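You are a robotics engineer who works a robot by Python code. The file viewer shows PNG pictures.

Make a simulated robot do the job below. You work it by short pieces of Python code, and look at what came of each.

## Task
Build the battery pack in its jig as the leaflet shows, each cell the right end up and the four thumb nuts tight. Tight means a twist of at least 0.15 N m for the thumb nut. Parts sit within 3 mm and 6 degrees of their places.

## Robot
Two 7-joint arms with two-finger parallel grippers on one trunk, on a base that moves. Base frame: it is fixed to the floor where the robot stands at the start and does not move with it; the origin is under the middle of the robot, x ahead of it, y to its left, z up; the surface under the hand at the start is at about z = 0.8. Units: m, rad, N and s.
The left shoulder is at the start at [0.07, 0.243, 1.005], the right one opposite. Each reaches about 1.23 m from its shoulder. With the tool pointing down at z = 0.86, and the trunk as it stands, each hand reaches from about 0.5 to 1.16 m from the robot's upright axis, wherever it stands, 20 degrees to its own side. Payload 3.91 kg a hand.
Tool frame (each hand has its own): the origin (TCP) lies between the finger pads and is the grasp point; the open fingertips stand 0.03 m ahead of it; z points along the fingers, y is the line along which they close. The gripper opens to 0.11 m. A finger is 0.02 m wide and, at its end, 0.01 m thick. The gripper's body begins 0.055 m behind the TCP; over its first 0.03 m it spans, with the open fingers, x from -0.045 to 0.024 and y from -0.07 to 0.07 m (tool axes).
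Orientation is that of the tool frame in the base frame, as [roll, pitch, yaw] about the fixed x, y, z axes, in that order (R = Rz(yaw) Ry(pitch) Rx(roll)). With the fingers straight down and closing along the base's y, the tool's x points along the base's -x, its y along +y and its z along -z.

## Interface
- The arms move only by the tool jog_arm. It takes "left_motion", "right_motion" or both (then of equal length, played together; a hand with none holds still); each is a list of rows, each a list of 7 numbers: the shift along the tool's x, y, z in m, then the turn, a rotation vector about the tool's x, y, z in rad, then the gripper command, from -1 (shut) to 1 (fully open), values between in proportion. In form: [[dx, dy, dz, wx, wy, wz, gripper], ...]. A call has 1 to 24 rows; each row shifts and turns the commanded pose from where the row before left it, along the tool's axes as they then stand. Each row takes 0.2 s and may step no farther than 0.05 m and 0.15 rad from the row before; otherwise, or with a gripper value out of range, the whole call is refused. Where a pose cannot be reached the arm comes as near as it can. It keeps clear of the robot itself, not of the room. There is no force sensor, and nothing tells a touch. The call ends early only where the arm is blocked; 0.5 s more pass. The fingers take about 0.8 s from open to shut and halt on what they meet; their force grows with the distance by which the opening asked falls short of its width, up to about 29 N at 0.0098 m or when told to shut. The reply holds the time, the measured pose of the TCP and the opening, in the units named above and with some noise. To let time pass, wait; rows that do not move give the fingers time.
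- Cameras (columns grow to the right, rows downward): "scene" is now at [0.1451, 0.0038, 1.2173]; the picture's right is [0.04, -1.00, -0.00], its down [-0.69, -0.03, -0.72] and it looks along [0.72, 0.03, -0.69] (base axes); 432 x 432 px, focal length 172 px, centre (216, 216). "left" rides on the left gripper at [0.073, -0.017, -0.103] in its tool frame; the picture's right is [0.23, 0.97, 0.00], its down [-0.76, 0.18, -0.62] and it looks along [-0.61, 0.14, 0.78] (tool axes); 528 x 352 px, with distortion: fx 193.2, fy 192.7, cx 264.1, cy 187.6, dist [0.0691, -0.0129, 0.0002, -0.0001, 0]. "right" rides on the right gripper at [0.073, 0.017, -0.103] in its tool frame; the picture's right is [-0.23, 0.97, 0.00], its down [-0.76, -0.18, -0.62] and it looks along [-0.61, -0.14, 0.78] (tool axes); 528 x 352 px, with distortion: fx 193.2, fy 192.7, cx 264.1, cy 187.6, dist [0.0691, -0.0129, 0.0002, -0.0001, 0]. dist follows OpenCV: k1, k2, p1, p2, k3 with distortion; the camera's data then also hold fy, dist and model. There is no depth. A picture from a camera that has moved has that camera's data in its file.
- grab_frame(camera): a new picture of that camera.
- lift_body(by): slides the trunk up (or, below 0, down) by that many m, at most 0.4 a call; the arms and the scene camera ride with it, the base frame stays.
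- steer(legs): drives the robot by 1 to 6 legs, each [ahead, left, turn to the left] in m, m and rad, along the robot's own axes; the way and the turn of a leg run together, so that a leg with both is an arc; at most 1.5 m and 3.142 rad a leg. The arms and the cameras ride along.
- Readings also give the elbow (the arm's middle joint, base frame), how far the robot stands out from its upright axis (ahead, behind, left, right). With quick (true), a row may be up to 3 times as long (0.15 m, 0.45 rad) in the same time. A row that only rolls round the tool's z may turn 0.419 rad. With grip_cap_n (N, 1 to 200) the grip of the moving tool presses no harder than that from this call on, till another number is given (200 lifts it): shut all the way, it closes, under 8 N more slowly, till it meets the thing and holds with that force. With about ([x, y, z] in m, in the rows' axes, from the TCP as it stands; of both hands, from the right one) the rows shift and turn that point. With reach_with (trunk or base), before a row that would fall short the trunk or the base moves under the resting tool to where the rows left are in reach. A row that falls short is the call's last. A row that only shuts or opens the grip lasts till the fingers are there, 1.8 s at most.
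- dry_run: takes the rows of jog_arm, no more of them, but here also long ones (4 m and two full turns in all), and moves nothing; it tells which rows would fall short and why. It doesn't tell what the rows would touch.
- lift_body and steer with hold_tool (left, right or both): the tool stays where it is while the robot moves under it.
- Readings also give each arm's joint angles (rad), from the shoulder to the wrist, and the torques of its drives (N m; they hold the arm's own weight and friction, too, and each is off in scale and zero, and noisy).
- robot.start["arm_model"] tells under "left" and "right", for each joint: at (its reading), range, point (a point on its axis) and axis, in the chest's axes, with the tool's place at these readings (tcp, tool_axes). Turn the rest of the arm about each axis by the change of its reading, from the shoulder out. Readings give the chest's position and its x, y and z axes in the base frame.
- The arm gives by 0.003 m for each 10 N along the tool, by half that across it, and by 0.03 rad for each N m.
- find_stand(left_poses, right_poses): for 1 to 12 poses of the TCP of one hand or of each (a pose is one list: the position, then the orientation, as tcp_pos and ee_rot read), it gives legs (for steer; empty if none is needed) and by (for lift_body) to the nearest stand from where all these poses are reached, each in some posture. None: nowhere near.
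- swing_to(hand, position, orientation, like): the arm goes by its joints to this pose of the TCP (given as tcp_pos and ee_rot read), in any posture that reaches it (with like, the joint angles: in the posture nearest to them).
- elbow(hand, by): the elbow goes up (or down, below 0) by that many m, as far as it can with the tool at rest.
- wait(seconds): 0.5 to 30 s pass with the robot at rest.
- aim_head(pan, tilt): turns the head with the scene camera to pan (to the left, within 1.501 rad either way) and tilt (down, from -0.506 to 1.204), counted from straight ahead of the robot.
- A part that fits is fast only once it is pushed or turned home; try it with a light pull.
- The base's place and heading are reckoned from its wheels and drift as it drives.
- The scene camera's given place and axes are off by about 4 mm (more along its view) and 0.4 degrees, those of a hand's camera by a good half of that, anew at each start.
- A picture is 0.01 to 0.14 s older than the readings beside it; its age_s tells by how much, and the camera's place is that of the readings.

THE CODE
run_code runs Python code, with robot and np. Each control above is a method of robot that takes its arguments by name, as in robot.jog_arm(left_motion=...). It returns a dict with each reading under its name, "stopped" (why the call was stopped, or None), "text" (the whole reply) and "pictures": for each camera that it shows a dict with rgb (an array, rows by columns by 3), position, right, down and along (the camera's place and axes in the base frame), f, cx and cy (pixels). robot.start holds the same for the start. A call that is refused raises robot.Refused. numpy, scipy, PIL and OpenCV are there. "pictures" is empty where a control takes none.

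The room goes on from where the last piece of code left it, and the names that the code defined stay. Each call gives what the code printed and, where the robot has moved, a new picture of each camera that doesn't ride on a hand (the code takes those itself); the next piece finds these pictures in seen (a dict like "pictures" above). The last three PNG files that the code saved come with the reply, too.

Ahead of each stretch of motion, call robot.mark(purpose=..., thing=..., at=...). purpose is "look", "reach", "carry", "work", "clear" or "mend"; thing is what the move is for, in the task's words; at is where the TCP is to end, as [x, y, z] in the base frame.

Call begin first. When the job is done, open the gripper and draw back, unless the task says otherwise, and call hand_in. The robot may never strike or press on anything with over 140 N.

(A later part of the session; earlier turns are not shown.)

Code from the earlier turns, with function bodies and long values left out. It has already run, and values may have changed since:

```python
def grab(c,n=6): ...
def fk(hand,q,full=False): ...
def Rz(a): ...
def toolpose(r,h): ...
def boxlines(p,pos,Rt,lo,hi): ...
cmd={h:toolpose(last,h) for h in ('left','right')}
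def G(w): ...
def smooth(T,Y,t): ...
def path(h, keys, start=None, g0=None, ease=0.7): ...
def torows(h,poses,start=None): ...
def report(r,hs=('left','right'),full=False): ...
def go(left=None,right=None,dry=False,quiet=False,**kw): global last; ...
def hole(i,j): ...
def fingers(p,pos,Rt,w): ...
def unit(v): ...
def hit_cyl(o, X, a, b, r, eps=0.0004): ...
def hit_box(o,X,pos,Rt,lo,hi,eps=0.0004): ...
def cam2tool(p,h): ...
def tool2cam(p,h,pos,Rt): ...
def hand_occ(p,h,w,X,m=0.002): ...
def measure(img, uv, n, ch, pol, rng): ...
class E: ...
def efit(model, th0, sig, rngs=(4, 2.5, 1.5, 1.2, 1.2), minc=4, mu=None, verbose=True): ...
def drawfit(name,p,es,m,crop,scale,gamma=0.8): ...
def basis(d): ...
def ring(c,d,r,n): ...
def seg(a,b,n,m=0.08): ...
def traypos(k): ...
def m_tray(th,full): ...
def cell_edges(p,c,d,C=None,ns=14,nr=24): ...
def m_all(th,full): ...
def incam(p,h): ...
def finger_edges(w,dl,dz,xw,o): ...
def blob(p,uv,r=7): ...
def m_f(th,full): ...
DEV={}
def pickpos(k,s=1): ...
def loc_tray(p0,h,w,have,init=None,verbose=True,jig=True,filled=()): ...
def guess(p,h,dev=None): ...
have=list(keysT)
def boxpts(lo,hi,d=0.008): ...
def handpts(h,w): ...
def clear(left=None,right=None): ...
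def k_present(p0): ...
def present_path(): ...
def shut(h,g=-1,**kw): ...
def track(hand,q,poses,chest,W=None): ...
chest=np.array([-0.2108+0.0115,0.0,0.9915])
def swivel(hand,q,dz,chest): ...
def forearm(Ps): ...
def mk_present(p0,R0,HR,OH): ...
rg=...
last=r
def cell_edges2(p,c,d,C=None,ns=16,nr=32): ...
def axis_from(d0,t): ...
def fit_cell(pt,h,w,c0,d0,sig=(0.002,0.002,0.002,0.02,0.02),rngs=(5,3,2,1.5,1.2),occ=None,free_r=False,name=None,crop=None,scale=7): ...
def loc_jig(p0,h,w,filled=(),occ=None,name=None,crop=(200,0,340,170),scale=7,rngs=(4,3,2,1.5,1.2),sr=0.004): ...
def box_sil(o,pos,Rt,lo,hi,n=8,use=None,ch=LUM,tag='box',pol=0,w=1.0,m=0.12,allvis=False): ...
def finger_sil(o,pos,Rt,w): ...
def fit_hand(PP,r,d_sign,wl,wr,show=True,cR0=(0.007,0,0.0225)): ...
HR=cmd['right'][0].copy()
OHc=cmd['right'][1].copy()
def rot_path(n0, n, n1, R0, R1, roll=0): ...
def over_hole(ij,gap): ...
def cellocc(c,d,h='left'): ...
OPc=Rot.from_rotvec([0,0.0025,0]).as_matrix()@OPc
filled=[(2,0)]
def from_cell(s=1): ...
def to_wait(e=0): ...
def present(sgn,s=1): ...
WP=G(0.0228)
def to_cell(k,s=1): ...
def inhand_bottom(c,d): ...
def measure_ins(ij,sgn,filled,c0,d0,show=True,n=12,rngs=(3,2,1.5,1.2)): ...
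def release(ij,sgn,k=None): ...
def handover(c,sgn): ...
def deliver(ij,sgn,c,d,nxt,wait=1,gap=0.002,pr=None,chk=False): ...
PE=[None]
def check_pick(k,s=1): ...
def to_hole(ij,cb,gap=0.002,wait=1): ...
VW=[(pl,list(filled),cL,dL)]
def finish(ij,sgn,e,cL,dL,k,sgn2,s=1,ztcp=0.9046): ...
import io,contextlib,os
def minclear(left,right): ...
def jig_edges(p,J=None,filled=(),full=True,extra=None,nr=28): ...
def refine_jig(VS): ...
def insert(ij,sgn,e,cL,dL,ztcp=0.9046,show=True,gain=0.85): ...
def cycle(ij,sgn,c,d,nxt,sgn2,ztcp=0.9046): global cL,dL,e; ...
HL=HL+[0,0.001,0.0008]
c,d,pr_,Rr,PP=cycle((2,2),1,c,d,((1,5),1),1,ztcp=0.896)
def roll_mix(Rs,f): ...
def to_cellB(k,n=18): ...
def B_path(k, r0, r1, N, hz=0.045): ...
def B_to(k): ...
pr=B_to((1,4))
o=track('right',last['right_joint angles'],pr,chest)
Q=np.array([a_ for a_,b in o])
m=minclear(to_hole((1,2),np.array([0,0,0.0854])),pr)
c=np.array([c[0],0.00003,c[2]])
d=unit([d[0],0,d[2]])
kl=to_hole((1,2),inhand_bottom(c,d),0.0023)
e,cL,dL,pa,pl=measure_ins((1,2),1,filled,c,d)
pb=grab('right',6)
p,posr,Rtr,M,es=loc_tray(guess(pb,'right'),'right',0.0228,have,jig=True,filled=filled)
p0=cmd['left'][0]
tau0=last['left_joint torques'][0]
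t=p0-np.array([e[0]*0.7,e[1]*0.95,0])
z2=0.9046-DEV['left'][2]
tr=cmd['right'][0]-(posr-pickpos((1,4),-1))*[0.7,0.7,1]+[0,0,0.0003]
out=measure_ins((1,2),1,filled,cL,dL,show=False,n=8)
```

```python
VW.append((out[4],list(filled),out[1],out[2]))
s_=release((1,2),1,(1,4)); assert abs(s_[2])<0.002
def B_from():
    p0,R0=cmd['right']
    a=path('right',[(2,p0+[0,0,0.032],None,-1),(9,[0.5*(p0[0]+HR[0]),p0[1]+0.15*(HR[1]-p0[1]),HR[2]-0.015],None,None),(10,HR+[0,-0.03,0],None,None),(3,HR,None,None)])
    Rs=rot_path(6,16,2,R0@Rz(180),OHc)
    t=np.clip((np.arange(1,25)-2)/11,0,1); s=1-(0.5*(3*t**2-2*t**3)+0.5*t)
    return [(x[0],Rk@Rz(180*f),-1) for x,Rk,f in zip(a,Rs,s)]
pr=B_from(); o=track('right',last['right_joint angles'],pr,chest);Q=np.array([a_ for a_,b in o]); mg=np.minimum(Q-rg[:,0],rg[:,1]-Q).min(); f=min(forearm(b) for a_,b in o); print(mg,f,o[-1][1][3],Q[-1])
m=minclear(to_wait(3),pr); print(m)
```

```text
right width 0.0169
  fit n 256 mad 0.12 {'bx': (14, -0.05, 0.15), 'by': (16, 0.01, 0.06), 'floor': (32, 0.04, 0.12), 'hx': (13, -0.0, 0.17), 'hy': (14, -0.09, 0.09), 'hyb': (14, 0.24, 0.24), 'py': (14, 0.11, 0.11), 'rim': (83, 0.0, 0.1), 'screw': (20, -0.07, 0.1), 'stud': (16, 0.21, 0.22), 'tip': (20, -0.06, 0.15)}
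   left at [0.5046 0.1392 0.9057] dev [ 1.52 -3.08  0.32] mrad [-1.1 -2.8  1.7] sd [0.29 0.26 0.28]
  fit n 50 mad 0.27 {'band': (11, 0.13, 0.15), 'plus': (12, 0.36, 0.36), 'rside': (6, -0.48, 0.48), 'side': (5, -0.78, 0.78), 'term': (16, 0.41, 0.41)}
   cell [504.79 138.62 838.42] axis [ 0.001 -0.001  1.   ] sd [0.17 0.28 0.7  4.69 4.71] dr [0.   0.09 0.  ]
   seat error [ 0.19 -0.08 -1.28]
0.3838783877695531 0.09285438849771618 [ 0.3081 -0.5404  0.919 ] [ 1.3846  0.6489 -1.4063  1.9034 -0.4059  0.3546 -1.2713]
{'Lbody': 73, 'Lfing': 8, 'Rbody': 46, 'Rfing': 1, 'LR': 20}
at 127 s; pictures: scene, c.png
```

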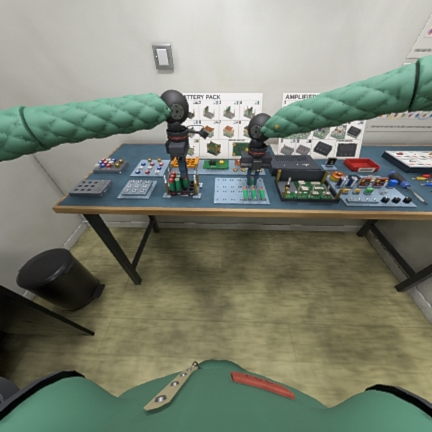

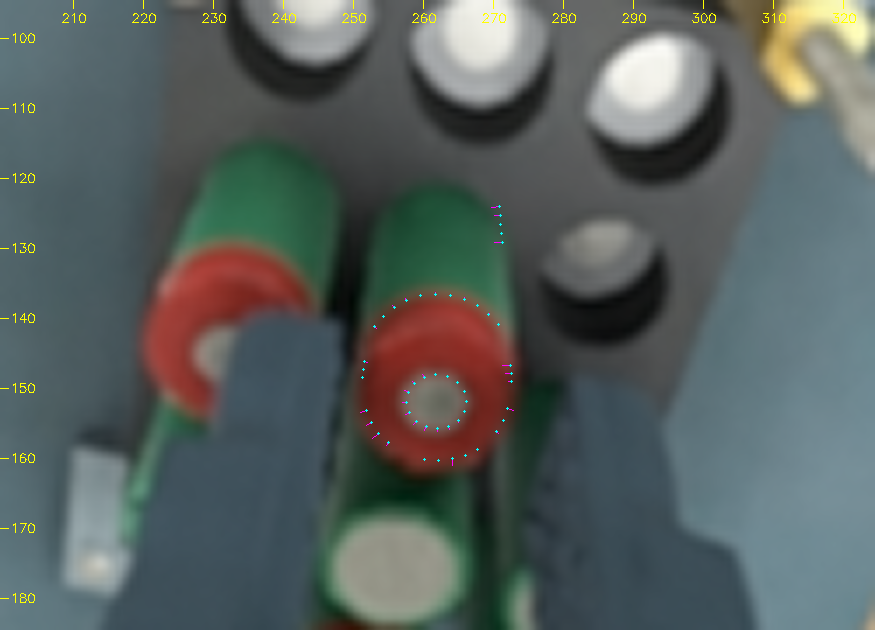

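```python
def B_from():
    p0,R0=cmd['right']
    a=path('right',[(2,p0+[0,0,0.032],None,-1),(10,[0.5*(p0[0]+HR[0]),p0[1]+0.18*(HR[1]-p0[1]),HR[2]-0.012],None,None),(9,HR+[0,-0.03,0],None,None),(3,HR,None,None)])
    Rs=rot_path(9,13,2,R0@Rz(180),OHc)
    t=np.clip((np.arange(1,25)-2)/10,0,1); s=1-(0.5*(3*t**2-2*t**3)+0.5*t)
    return [(x[0],Rk@Rz(180*f),-1) for x,Rk,f in zip(a,Rs,s)]
pr=B_from(); o=track('right',last['right_joint angles'],pr,chest);Q=np.array([a_ for a_,b in o]); mg=np.minimum(Q-rg[:,0],rg[:,1]-Q).min(); f=min(forearm(b) for a_,b in o); print(mg,f,o[-1][1][3],Q[-1])
m=minclear(to_wait(3),pr); print(m); assert f>0.098 and m['LR']>=18 and m['Rbody']>20
robot.mark(purpose='carry',thing='cell',at=list(map(float,HR)))
go(to_wait(3),pr,quick=True); print(last['right_elbow'])
PP={h:grab(h,6) for h in ['left','right']}
c,d,pr_,Rr=fit_hand(PP,last,1,0.0316,0.0168); os.remove('t.png')
```

```text
0.3839170313358209 0.09729268348335367 [ 0.3089 -0.5416  0.9291] [ 1.4094  0.6519 -1.4372  1.9034 -0.3376  0.3468 -1.3295]
{'Lbody': 73, 'Lfing': 8, 'Rbody': 46, 'Rfing': 1, 'LR': 20}
Traceback (most recent call last):
  File "code57", line 9, in <module>
    m=minclear(to_wait(3),pr); print(m); assert f>0.098 and m['LR']>=18 and m['Rbody']>20
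                                                ^^^^^^^^^^^^^^^^^^^^^^^^^^^^^^^^^^^^^^^^^
AssertionError
at 127 s; pictures: none, as the robot has not moved
```

```python
robot.mark(purpose='carry',thing='cell',at=list(map(float,HR)))
go(to_wait(3),pr,quick=True); print(last['right_elbow'])
PP={h:grab(h,6) for h in ['left','right']}
c,d,pr_,Rr=fit_hand(PP,last,1,0.0316,0.0168); os.remove('t.png')
print(forearm(fk('right',last['right_joint angles'],True)[2]+chest))
```

```text
t133.0 left [0.5053 0.132  1.0209] dev mm [ 2.5 -1.  -0. ] mrad [-4.  -6.6  0.8] w 0.0316 q [ 1.85  0.73 -1.52  1.86  1.83 -1.73  2.74] tau [40.86 -5.49 19.17 -4.98  0.09 -0.12 -0.04]
t133.0 right [0.5044 0.1088 0.963 ] dev mm [-0.2  1.5 -0.3] mrad [2.2 0.9 0. ] w 0.0169 q [ 1.4   0.64 -1.43  1.9  -0.35  0.35 -1.34] tau [49.13  1.17 21.34  2.22  0.41  0.15 -0.29]
[0.2974, -0.5412, 0.9344]
  fit n 192 mad 0.28 {'band': (24, 0.1, 0.18), 'fing': (64, -0.05, 0.22), 'minus': (11, -0.04, 0.17), 'plus': (26, 0.57, 0.57), 'rside': (12, 0.18, 0.21), 'side': (25, -0.0, 0.15), 'term': (30, 0.4, 0.4)}
   cell in left [ 0.57  1.26 52.55] [ 0.005 -0.004 -1.   ] in right [ 5.79 -0.12 24.62] adj [ 2.2 -0.2  0.4 -1.9 -0.6  2.7]
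0.09449474602207561
at 133 s; pictures: scene, h.png
```

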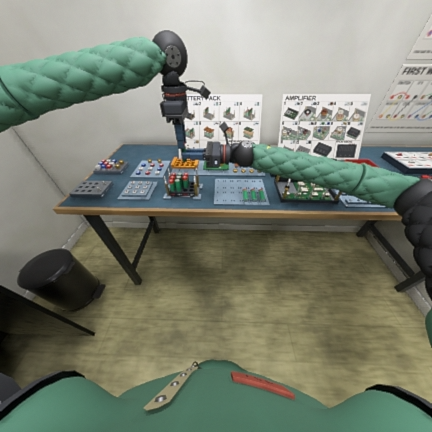

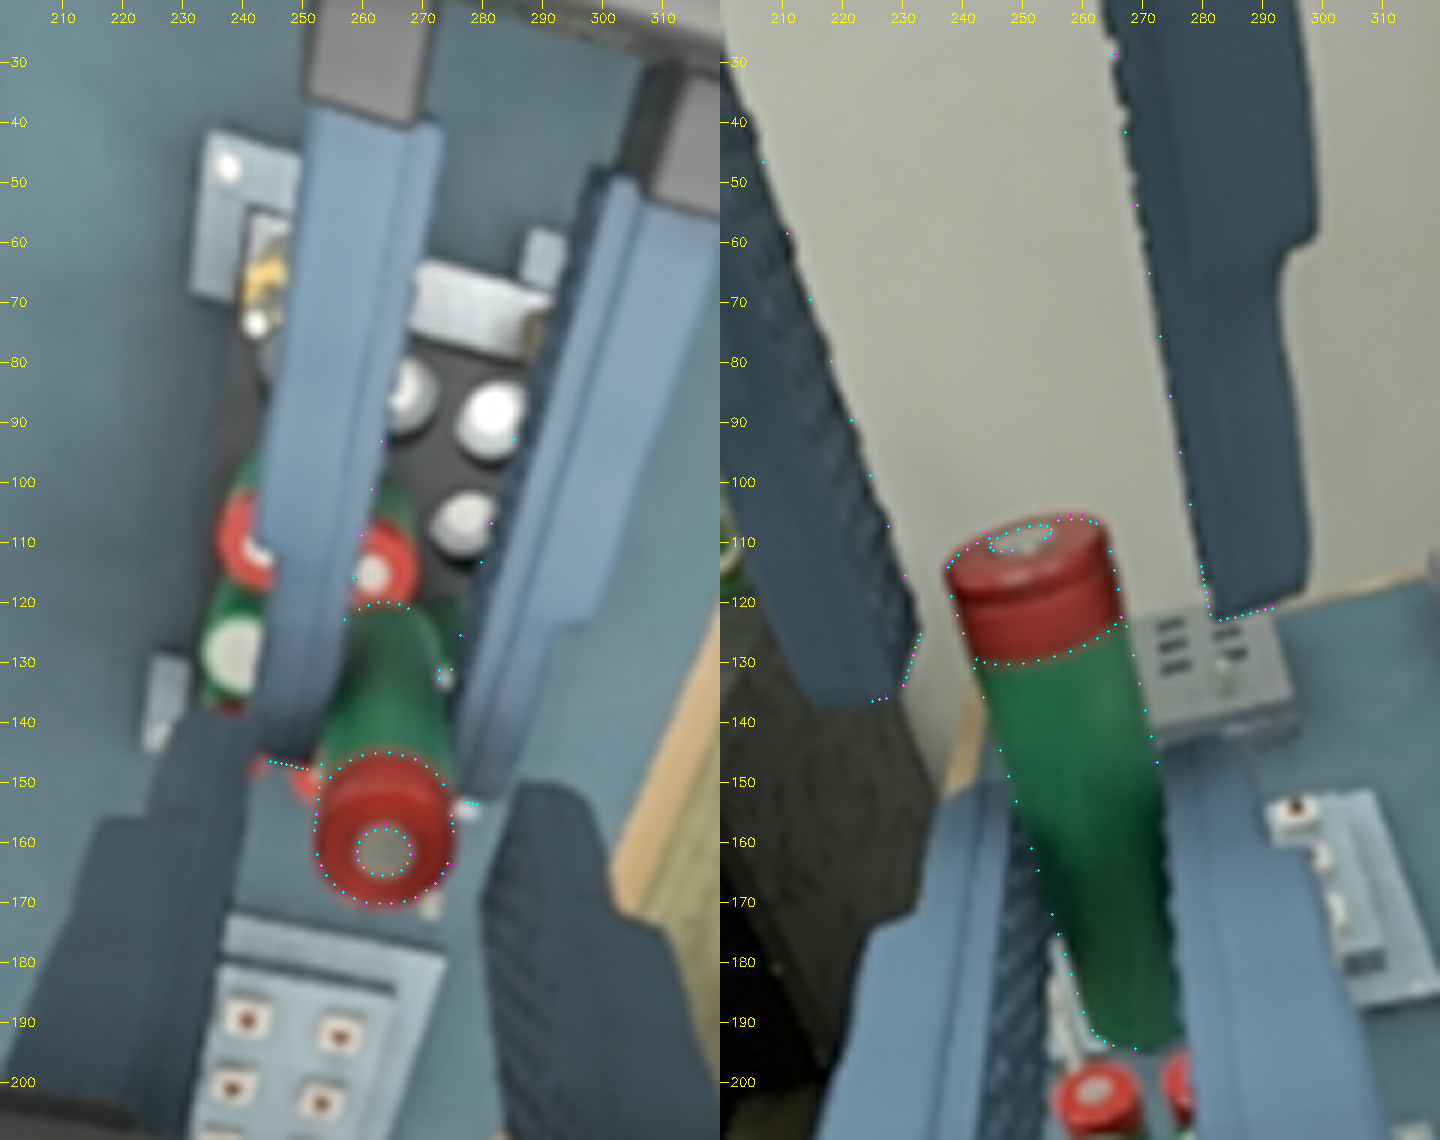

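```python
def present(sgn,s=1):
    pr=from_cell(s); o=track('right',last['right_joint angles'],pr,chest); f=min(forearm(b) for a,b in o); Q=np.array([a for a,b in o])
    m=minclear(to_wait(),pr)
    print('forearm %.3f margin %.2f'%(f,np.minimum(Q-rg[:,0],rg[:,1]-Q).min()),m); assert f>0.085 and m['LR']>=15
    robot.mark(purpose='carry',thing='cell',at=list(map(float,HR)))
    go(to_wait(),pr); print('elbow',last['right_elbow'])
    PP={h:grab(h,6) for h in ['left','right']}
    return fit_hand(PP,last,sgn,0.0316,0.0168)+(PP,)
def deliver(ij,sgn,c,d,nxt,wait=1,gap=0.002,pr=None):
    if nxt:
        pr=to_cell(*nxt)
        o=track('right',last['right_joint angles'],pr,chest); f=min(forearm(b) for a,b in o); Q=np.array([a for a,b in o]); mg=np.minimum(Q-rg[:,0],rg[:,1]-Q).min()
        print('forearm %.3f margin %.2f'%(f,mg)); assert f>0.085 and mg>0.1
    c,d=handover(c,sgn)
    c=np.array([c[0],0.00003,c[2]]); d=unit([d[0],0,d[2]])
    kl=to_hole(ij,inhand_bottom(c,d),gap,wait)
    robot.mark(purpose='carry',thing='cell',at=list(map(float,kl[-1][1])))
    go(kl,pr)
    out=measure_ins(ij,sgn,filled,c,d)
    if nxt: check_pick(*nxt)
    return out
def insert(ij,sgn,e,cL,dL,ztcp=0.9046,show=True,gain=0.65):
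    p0=cmd['left'][0];tau0=last['left_joint torques'][0]
    t=p0-gain*np.array([e[0],e[1],0]); z1=p0[2]-max(0,e[2]-0.0012); z2=ztcp-DEV['left'][2]
    n=3 if p0[2]-z2<0.012 else 5
    kr=None
    if PE[0] is not None and np.abs(PE[0]).max()>0.0011: kr=[(2,cmd['right'][0]-0.6*PE[0],None,None)]
    PE[0]=None
    go([(2,[t[0],t[1],z1],None,None),(n,[t[0],t[1],z2],None,None)],kr)
    out=measure_ins(ij,sgn,filled,cL,dL,show=show,n=8)
    zz=cmd['left'][0][2]+DEV['left'][2]; dt=last['left_joint torques'][0]-tau0
    print('   hand z %.4f (aim %.4f), torque change %.1f'%(zz,ztcp,dt))
    return out,(zz-ztcp<0.0016 and dt>-4 and abs(out[1][2]-cL[2])<0.001)
DEV['right']=np.array([-0.0003,-0.0006,-0.0021])
c,d,pr_,Rr,PP=cycle((0,2),1,c,d,((0,3),1),-1)
```

```text
1 {'Lbody': 73, 'Lfing': 8, 'Rbody': 54, 'Rfing': 1, 'LR': 20}
forearm 0.097 margin 0.54
  fit n 148 mad 0.32 {'band': (22, 0.18, 0.24), 'fing': (36, 0.08, 0.27), 'minus': (11, -0.01, 0.2), 'plus': (25, 0.37, 0.37), 'rside': (3, 0.46, 0.46), 'side': (21, -0.06, 0.11), 'term': (30, 0.41, 0.55)}
   cell in left [-0.18 -0.04 52.93] [ 0.009  0.002 -1.   ] in right [ 6.47  0.15 22.88] adj [-0.5  0.   0.1  0.7 -0.9 -1.2]
handover widths 0.0169 0.0227
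t139.7 left [0.483  0.1407 0.9138] dev mm [ 3.2 -0.6  0.9] mrad [-7.  -3.6  0.8] w 0.0169 q [ 1.75  0.78 -1.58  1.98  1.72 -1.61  2.78] tau [40.22 -4.17 19.21 -3.85  0.09 -0.09  0.07]
t139.7 right [ 0.4791 -0.0937  0.8389] dev mm [-0.2  2.1 -0.9] mrad [ 1.6 -5.5 -0.6] w 0.0227 q [ 1.82  0.67 -1.82  1.97 -1.43  1.41 -1.88] tau [48.13 -3.79 20.31 -2.04  0.06  0.44 -0.27]
  fit n 53 mad 0.31 {'band': (11, 0.21, 0.28), 'minus': (9, 0.49, 0.49), 'plus': (13, 0.29, 0.29), 'rside': (3, 0.21, 0.21), 'side': (1, -0.85, 0.85), 'term': (16, 0.36, 0.36)}
   cell [-0.1   0.03 52.81] axis [ 0.008  0.    -1.   ] sd [0.2  0.13 0.28 3.62 3.55] dr [0.   0.11 0.  ]
  fit n 224 mad 0.13 {'bx': (14, 0.02, 0.15), 'by': (16, 0.04, 0.08), 'floor': (24, 0.06, 0.11), 'hx': (12, -0.05, 0.16), 'hy': (14, -0.09, 0.09), 'hyb': (14, 0.23, 0.23), 'py': (14, 0.07, 0.07), 'rim': (60, -0.0, 0.12), 'screw': (20, -0.03, 0.11), 'stud': (16, -0.03, 0.31), 'tip': (20, 0.07, 0.1)}
   left at [0.4818 0.1382 0.9129] dev [ 2.   -3.09 -0.06] mrad [-2.  -3.   1.7] sd [0.31 0.28 0.31]
   bottom - hole [ 1.46 -0.27  2.06] axis [-0.0032 -0.0062  1.    ]
   right at [ 0.4782 -0.0955  0.8379] dev [-1.1   0.27 -1.86] mrad [ 2.1 -1.9 -0.3] sd [0.42 0.47 0.45] adj [-1.   0.7  0.1  2.1 -1.9 -0.3]
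   pick error [-0.8   0.87  0.24]
t141.2 left [0.4825 0.1407 0.9041] dev mm [ 3.6 -0.8 -0.6] mrad [-7.  -3.6  0.8] w 0.0169 q [ 1.74  0.78 -1.59  1.98  1.71 -1.61  2.78] tau [39.38 -4.15 19.45 -4.02  0.02 -0.11 -0.02]
  fit n 56 mad 0.46 {'band': (11, 0.33, 0.39), 'minus': (8, -0.92, 0.92), 'plus': (12, 0.35, 0.35), 'rside': (3, 0.28, 0.28), 'side': (6, -1.12, 1.12), 'term': (16, 0.37, 0.37)}
   cell [-0.2   0.02 52.71] axis [ 0.01   0.001 -1.   ] sd [0.21 0.13 0.28 3.76 3.56] dr [0.   0.11 0.  ]
  fit n 228 mad 0.12 {'bx': (14, -0.03, 0.21), 'by': (16, 0.04, 0.08), 'floor': (24, 0.01, 0.09), 'hx': (11, -0.0, 0.1), 'hy': (14, -0.05, 0.07), 'hyb': (14, 0.22, 0.22), 'py': (14, 0.12, 0.12), 'rim': (64, -0.06, 0.14), 'screw': (20, 0.07, 0.12), 'stud': (17, 0.09, 0.25), 'tip': (20, 0.04, 0.11)}
   left at [0.4807 0.1386 0.9046] dev [ 1.83 -2.91 -0.09] mrad [-2.  -3.3  1.9] sd [0.28 0.25 0.29]
   bottom - hole [ 0.38  0.24 -6.14] axis [-0.0037 -0.0079  1.    ]
   hand z 0.9046 (aim 0.9046), torque change -0.8
True
right width 0.0166
  fit n 230 mad 0.13 {'bx': (14, 0.02, 0.15), 'by': (16, 0.13, 0.15), 'floor': (24, -0.04, 0.09), 'hx': (12, -0.09, 0.14), 'hy': (14, -0.02, 0.06), 'hyb': (14, 0.13, 0.13), 'py': (14, 0.2, 0.2), 'rim': (64, -0.05, 0.12), 'screw': (20, 0.03, 0.12), 'stud': (18, -0.04, 0.16), 'tip': (20, 0.07, 0.18)}
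   left at [0.4809 0.1381 0.9047] dev [ 2.   -3.42  0.08] mrad [ 3.1 -2.3  1.6] sd [0.28 0.26 0.28]
  fit n 48 mad 0.30 {'band': (11, 0.22, 0.22), 'plus': (13, 0.28, 0.32), 'rside': (5, -0.06, 0.24), 'side': (3, -1.01, 1.01), 'term': (16, 0.2, 0.2)}
   cell [480.81 138.6  839.05] axis [ 0.002 -0.001  1.   ] sd [0.17 0.28 0.64 4.73 4.73] dr [0.   0.07 0.  ]
   seat error [ 0.21 -0.1  -0.65]
forearm 0.096 margin 0.54 {'Lbody': 71, 'Lfing': 7, 'Rbody': 46, 'Rfing': 2, 'LR': 20}
t146.5 left [0.5044 0.133  1.0218] dev mm [1.6 0.  0.9] mrad [ 2.  -2.6 -0.2] w 0.0318 q [ 1.86  0.72 -1.52  1.86  1.84 -1.73  2.74] tau [41.18 -5.31 19.74 -5.19  0.13 -0.09  0.03]
t146.5 right [0.5029 0.1085 0.9631] dev mm [-1.7  1.2 -0.2] mrad [ 6.2  0.9 -2.8] w 0.0166 q [ 1.4   0.64 -1.42  1.91 -0.37  0.35 -1.32] tau [50.14  0.77 21.35  1.62  0.4   0.11 -0.29]
elbow [0.2963, -0.54, 0.9303]
  fit n 172 mad 0.19 {'band': (13, -0.01, 0.19), 'fing': (61, -0.06, 0.21), 'mdisc': (49, 0.06, 0.14), 'plus': (9, 0.05, 0.16), 'rside': (3, 0.02, 0.02), 'side': (37, 0.06, 0.27)}
   cell in left [ 1.77  1.68 54.19] [ 0.006 -0.002  1.   ] in right [ 5.12 -0.09 24.07] adj [ 1.2 -0.1  0.6 -1.4  1.9  2.8]
at 146 s; pictures: scene, ins.png, c.png, h.png
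```

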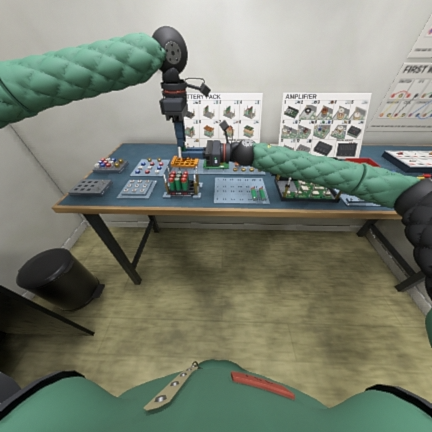

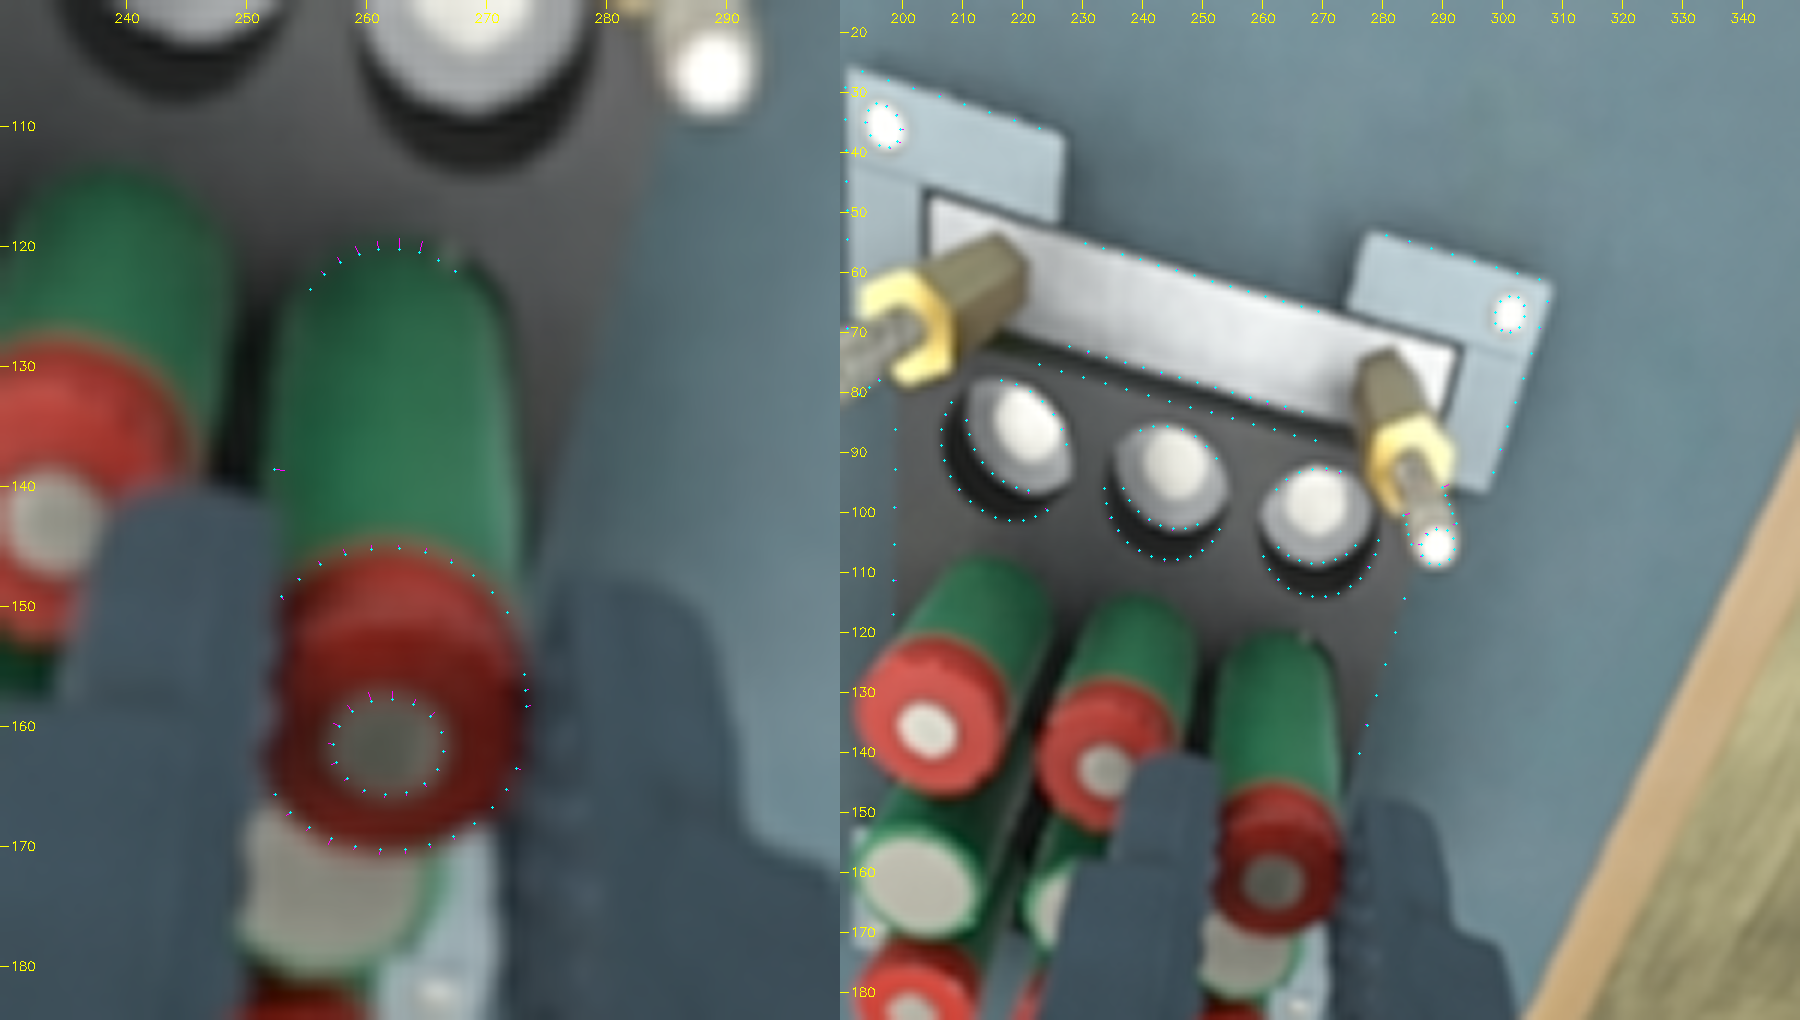

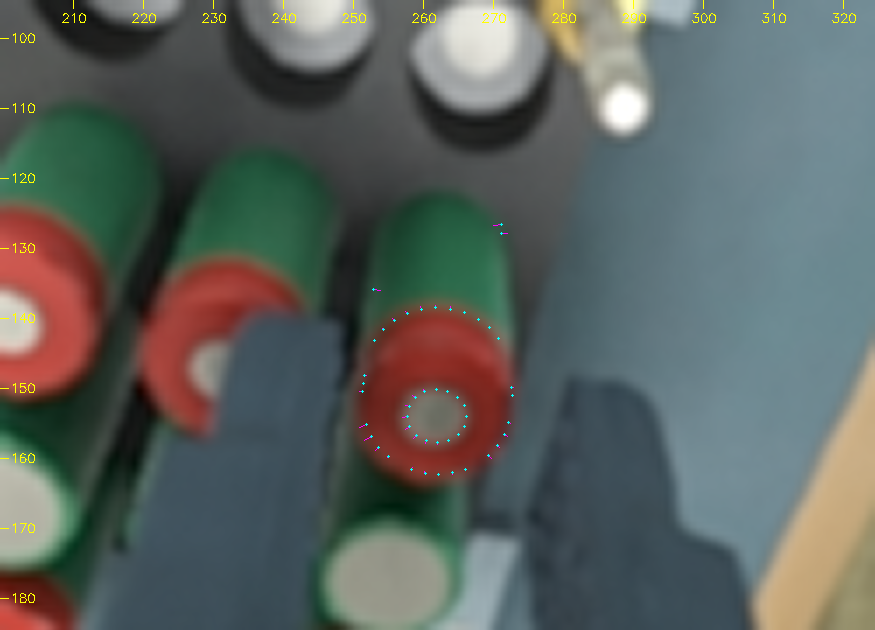

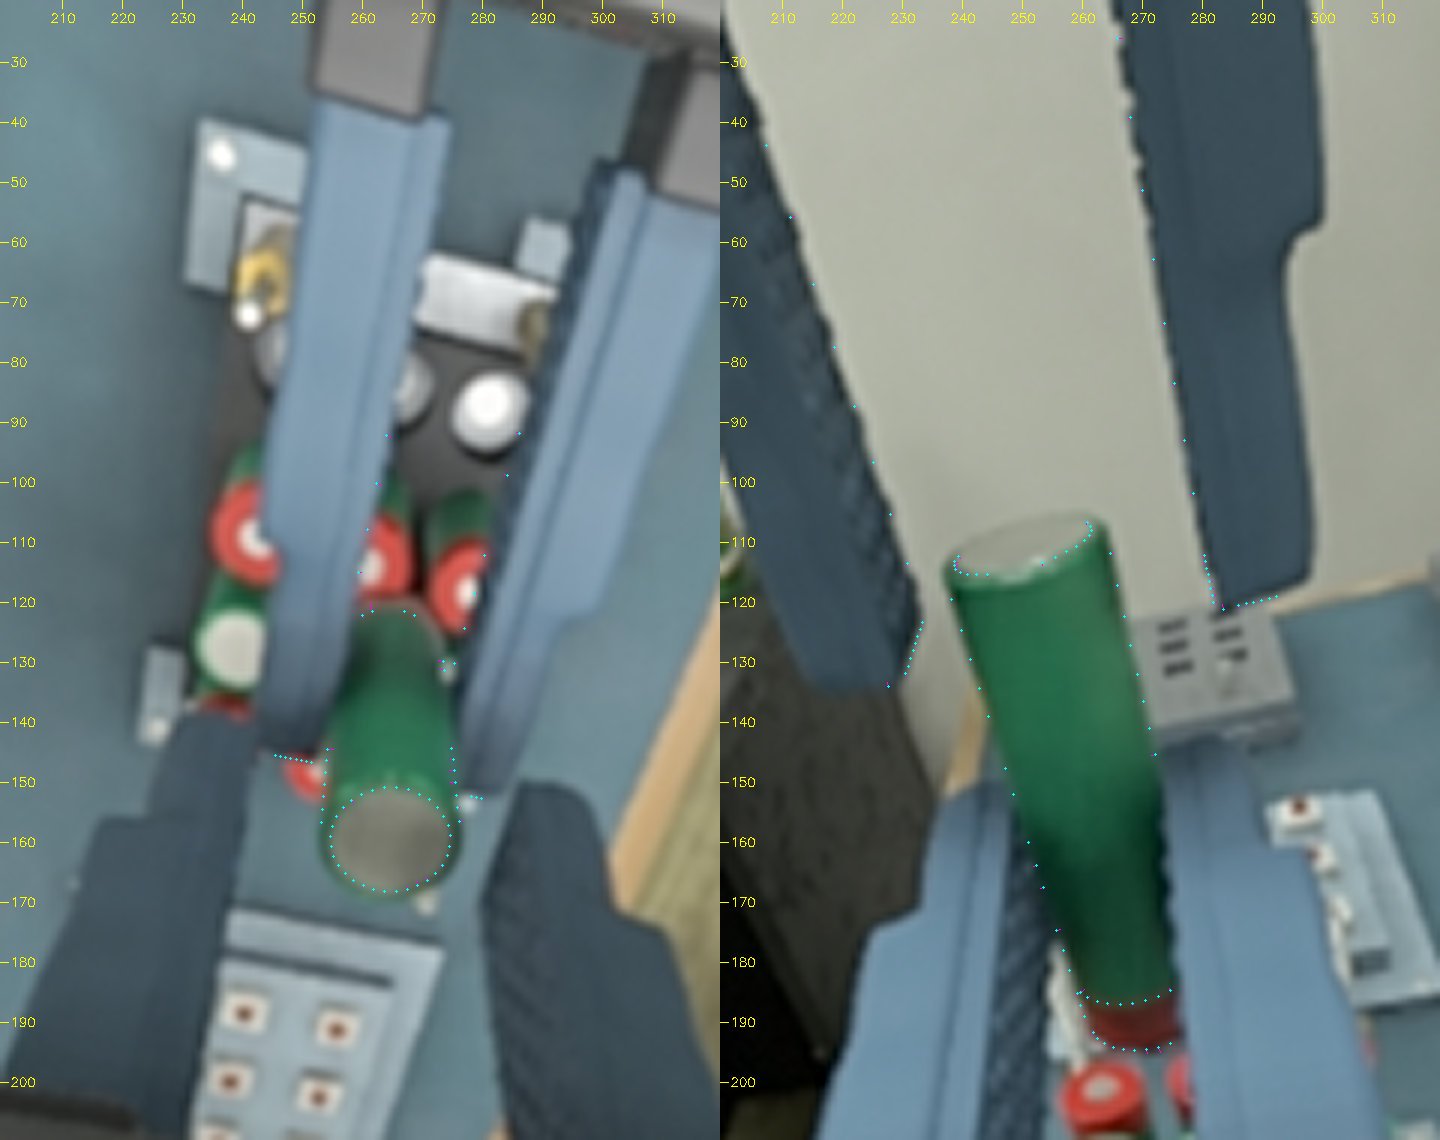

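```python
HL=HL+[-0.0008,-0.0005,0]
DEV['left']=np.array([0.0012,-0.0031,0.0002])
m=minclear(to_hole((2,3),np.array([0,0,0.0854]),wait=3),to_cell((0,4))); print(m); assert m['LR']>=15 and m['Rbody']>15
e,cL,dL,pa,pl=deliver((2,3),-1,c,d,((0,4),1),wait=3,gap=0.0023); VW.append((pl,list(filled),cL,dL))
```

```text
{'Lbody': 72, 'Lfing': 6, 'Rbody': 41, 'Rfing': 2, 'LR': 20}
forearm 0.096 margin 0.51
  fit n 134 mad 0.17 {'band': (15, 0.06, 0.15), 'fing': (35, 0.06, 0.22), 'mdisc': (47, 0.04, 0.14), 'plus': (9, -0.17, 0.2), 'rside': (3, -0.03, 0.17), 'side': (25, -0.07, 0.4)}
   cell in left [ 0.48  0.02 52.48] [0.002 0.    1.   ] in right [ 5.51  0.07 23.37] adj [ 1.1 -0.6  1.2  1.2  1.2 -0.4]
handover widths 0.0167 0.0224
t153.8 left [0.5299 0.1186 0.9148] dev mm [2.5 0.2 2.2] mrad [ 3.  -4.6 -0.2] w 0.0167 q [ 1.74  0.7  -1.59  1.86  1.71 -1.62  2.73] tau [42.9  -4.23 19.88 -3.88  0.05 -0.2   0.07]
t153.8 right [ 0.4795 -0.1252  0.8379] dev mm [ 0.2  2.4 -1.9] mrad [ 4.6 -4.5  4.6] w 0.0224 q [ 1.79  0.74 -1.78  1.99 -1.45  1.44 -1.92] tau [46.67 -3.93 20.08 -2.12  0.14  0.43 -0.25]
  fit n 38 mad 0.20 {'band': (8, -0.04, 0.21), 'mdisc': (24, 0.02, 0.14), 'side': (6, -0.81, 0.81)}
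   cell [ 0.38 -0.01 52.46] axis [ 0.003 -0.001  1.   ] sd [0.2  0.13 0.28 3.43 3.38] dr [0. 0. 0.]
  fit n 198 mad 0.13 {'bx': (14, 0.0, 0.04), 'by': (16, 0.17, 0.17), 'floor': (15, -0.1, 0.1), 'hx': (5, -0.03, 0.06), 'hy': (13, 0.05, 0.05), 'hyb': (14, 0.22, 0.22), 'py': (14, 0.2, 0.2), 'rim': (45, 0.11, 0.11), 'screw': (20, -0.07, 0.14), 'stud': (24, -0.05, 0.17), 'tip': (18, 0.09, 0.19)}
   left at [0.529  0.1163 0.9127] dev [ 1.54 -2.07  0.09] mrad [ 2.4 -0.5  1.6] sd [0.34 0.39 0.39]
   bottom - hole [0.44 1.31 2.21] axis [ 0.0012 -0.0004 -1.    ]
   right at [ 0.478  -0.1275  0.8371] dev [-1.32  0.13 -2.66] mrad [0.  1.1 1.9] sd [0.49 0.64 0.54] adj [-0.9  0.6 -0.5  0.   1.1  1.9]
   pick error [-1.02  0.73 -0.56]
at 154 s; pictures: scene, t.png
```

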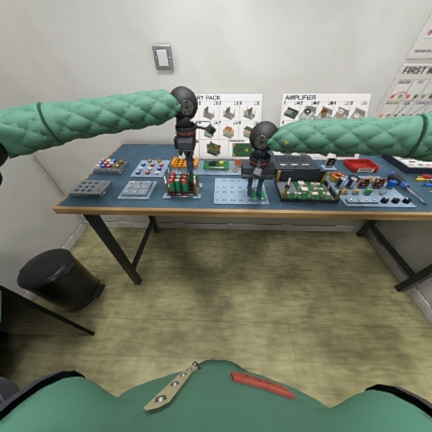

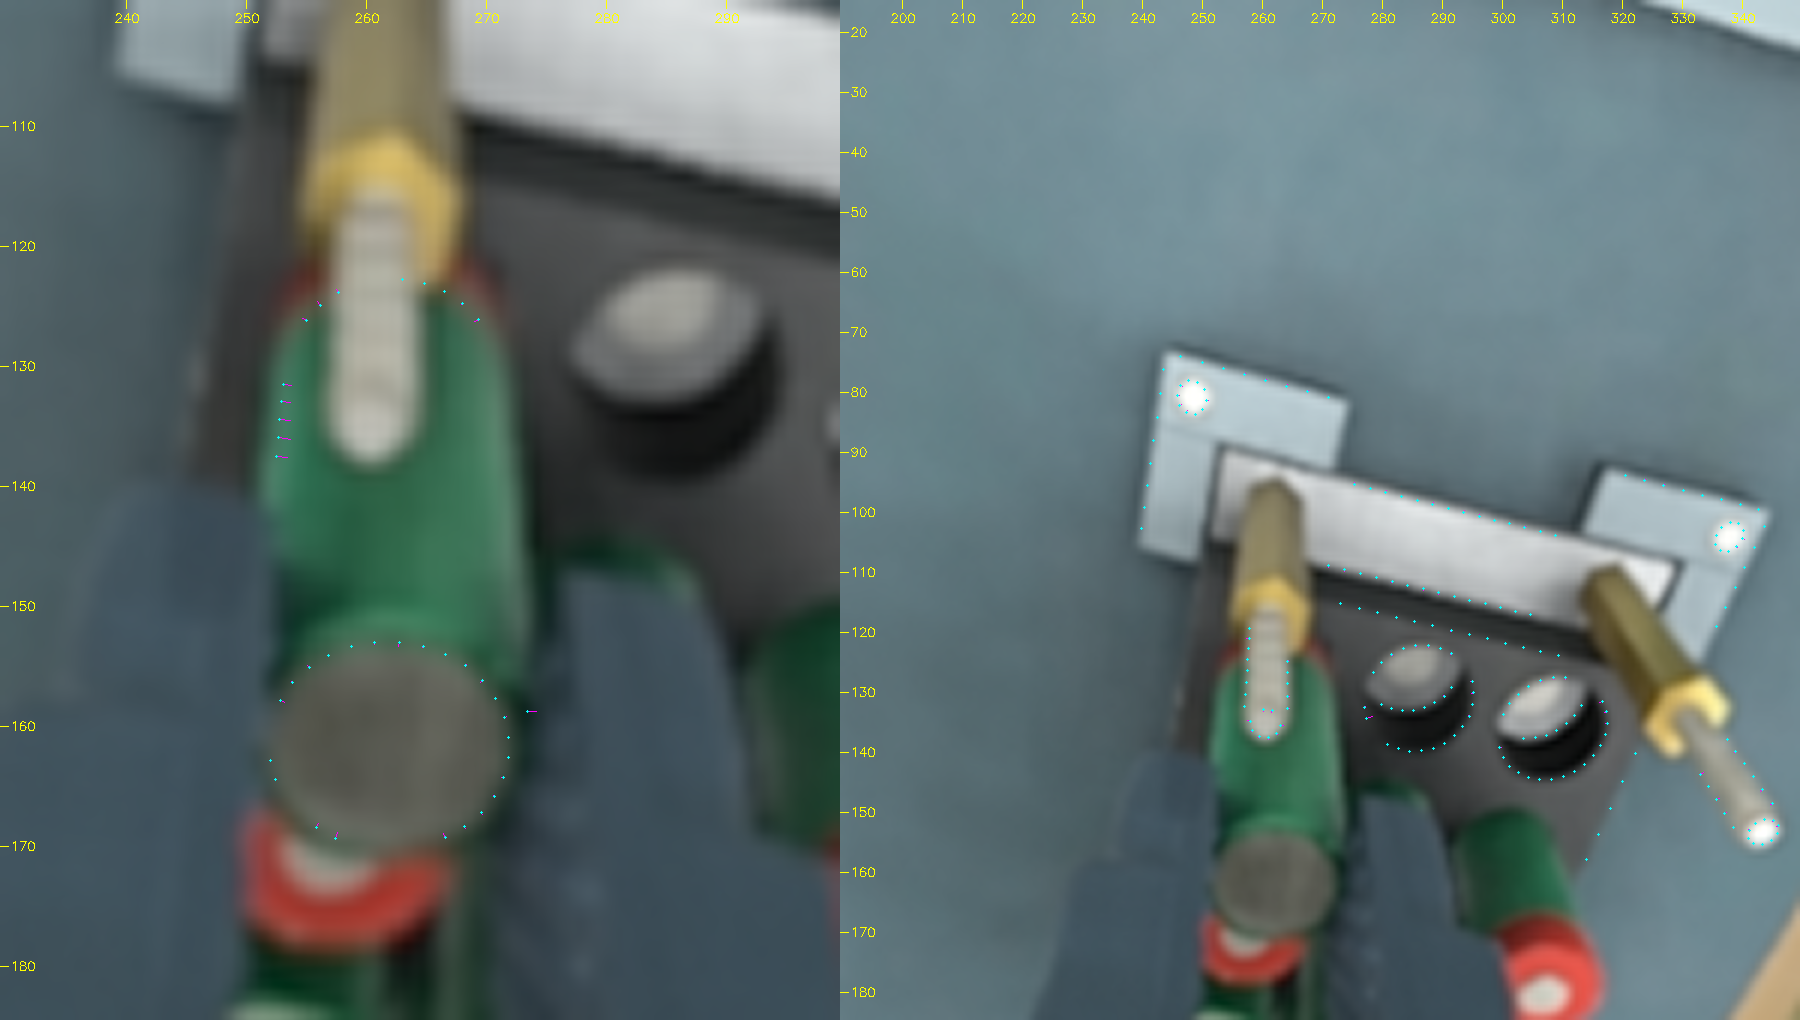

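```python
def finish(ij,sgn,e,cL,dL,k,sgn2,s=1,ztcp=0.9046,gain=0.65):
    out,ok=insert(ij,sgn,e,cL,dL,ztcp=ztcp,show=False,gain=gain); print(ok)
    VW.append((out[4],list(filled),out[1],out[2]))
    assert ok
    s_=release(ij,sgn,k); assert abs(s_[2])<0.002
    if k: return present(sgn2,s)
c,d,pr_,Rr,PP=finish((2,3),-1,e,cL,dL,(0,4),-1,ztcp=0.896,gain=0.9); os.remove('t.png')
```

```text
t155.5 left [0.5307 0.1168 0.8975] dev mm [ 3.7 -0.4  1.6] mrad [ 3.  -4.6 -0.2] w 0.0167 q [ 1.72  0.7  -1.59  1.86  1.69 -1.61  2.74] tau [41.89 -3.6  20.5  -2.97  0.15  0.05 -0.05]
  fit n 33 mad 0.16 {'mdisc': (30, -0.01, 0.16), 'side': (3, 0.0, 0.49)}
   cell [ 0.24  0.02 52.41] axis [ 0.003 -0.001  1.   ] sd [0.24 0.15 0.28 3.82 3.66] dr [-0.    0.    0.02]
  fit n 189 mad 0.17 {'bx': (15, -0.06, 0.09), 'by': (16, 0.2, 0.2), 'floor': (15, -0.28, 0.28), 'hx': (5, -0.07, 0.09), 'hy': (13, 0.17, 0.17), 'hyb': (14, 0.17, 0.17), 'py': (14, 0.23, 0.23), 'rim': (37, 0.12, 0.12), 'screw': (20, 0.0, 0.12), 'stud': (25, -0.03, 0.18), 'tip': (15, 0.08, 0.2)}
   left at [0.5286 0.1145 0.896 ] dev [ 1.53 -2.7   0.14] mrad [ 2.6 -0.2  1.8] sd [0.31 0.37 0.34]
   bottom - hole [ -0.01  -0.33 -14.37] axis [ 0.0013 -0.0004 -1.    ]
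   hand z 0.8960 (aim 0.8960), torque change -1.0
True
right width 0.0167
  fit n 191 mad 0.17 {'bx': (15, -0.06, 0.07), 'by': (16, 0.24, 0.24), 'floor': (15, -0.28, 0.28), 'hx': (5, 0.03, 0.09), 'hy': (13, 0.13, 0.13), 'hyb': (14, 0.16, 0.16), 'py': (14, 0.22, 0.22), 'rim': (36, 0.11, 0.12), 'screw': (20, -0.1, 0.13), 'stud': (28, -0.05, 0.17), 'tip': (15, 0.11, 0.21)}
   left at [0.5286 0.1144 0.8966] dev [ 1.53 -2.78  0.67] mrad [2.8 0.4 1.9] sd [0.31 0.36 0.34]
  fit n 38 mad 0.25 {'mdisc': (29, -0.16, 0.16), 'side': (9, -0.65, 0.65)}
   cell [528.69 114.61 838.9 ] axis [-0.001  0.001 -1.   ] sd [0.17 0.29 0.6  4.7  4.71] dr [-0.   0.   0.1]
   seat error [ 0.09 -0.09 -0.8 ]
forearm 0.094 margin 0.52 {'Lbody': 62, 'Lfing': 2, 'Rbody': 46, 'Rfing': 2, 'LR': 20}
t161.0 left [0.5048 0.1332 1.0223] dev mm [2.8 0.7 1.4] mrad [ 3.  -2.6 -0.2] w 0.0317 q [ 1.86  0.73 -1.53  1.86  1.84 -1.73  2.74] tau [40.49 -5.59 18.2  -5.65  0.03 -0.06  0.04]
t161.0 right [0.5034 0.1105 0.9632] dev mm [-1.2  3.2 -0.1] mrad [2.2 0.9 1. ] w 0.0167 q [ 1.38  0.64 -1.4   1.9  -0.42  0.35 -1.29] tau [49.51  1.01 21.56  2.48  0.43  0.09 -0.27]
elbow [0.2972, -0.5396, 0.9256]
  fit n 176 mad 0.20 {'band': (13, -0.06, 0.18), 'fing': (62, -0.02, 0.29), 'mdisc': (51, 0.1, 0.15), 'plus': (8, 0.02, 0.05), 'rside': (3, 0.04, 0.04), 'side': (39, -0.04, 0.21)}
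   cell in left [ 1.36  0.61 55.02] [ 0.012 -0.005  1.   ] in right [ 5.22 -0.13 23.22] adj [ 1.7 -1.2  1.  -0.5  1.4  2.4]
at 161 s; pictures: scene, c.png, h.png
```

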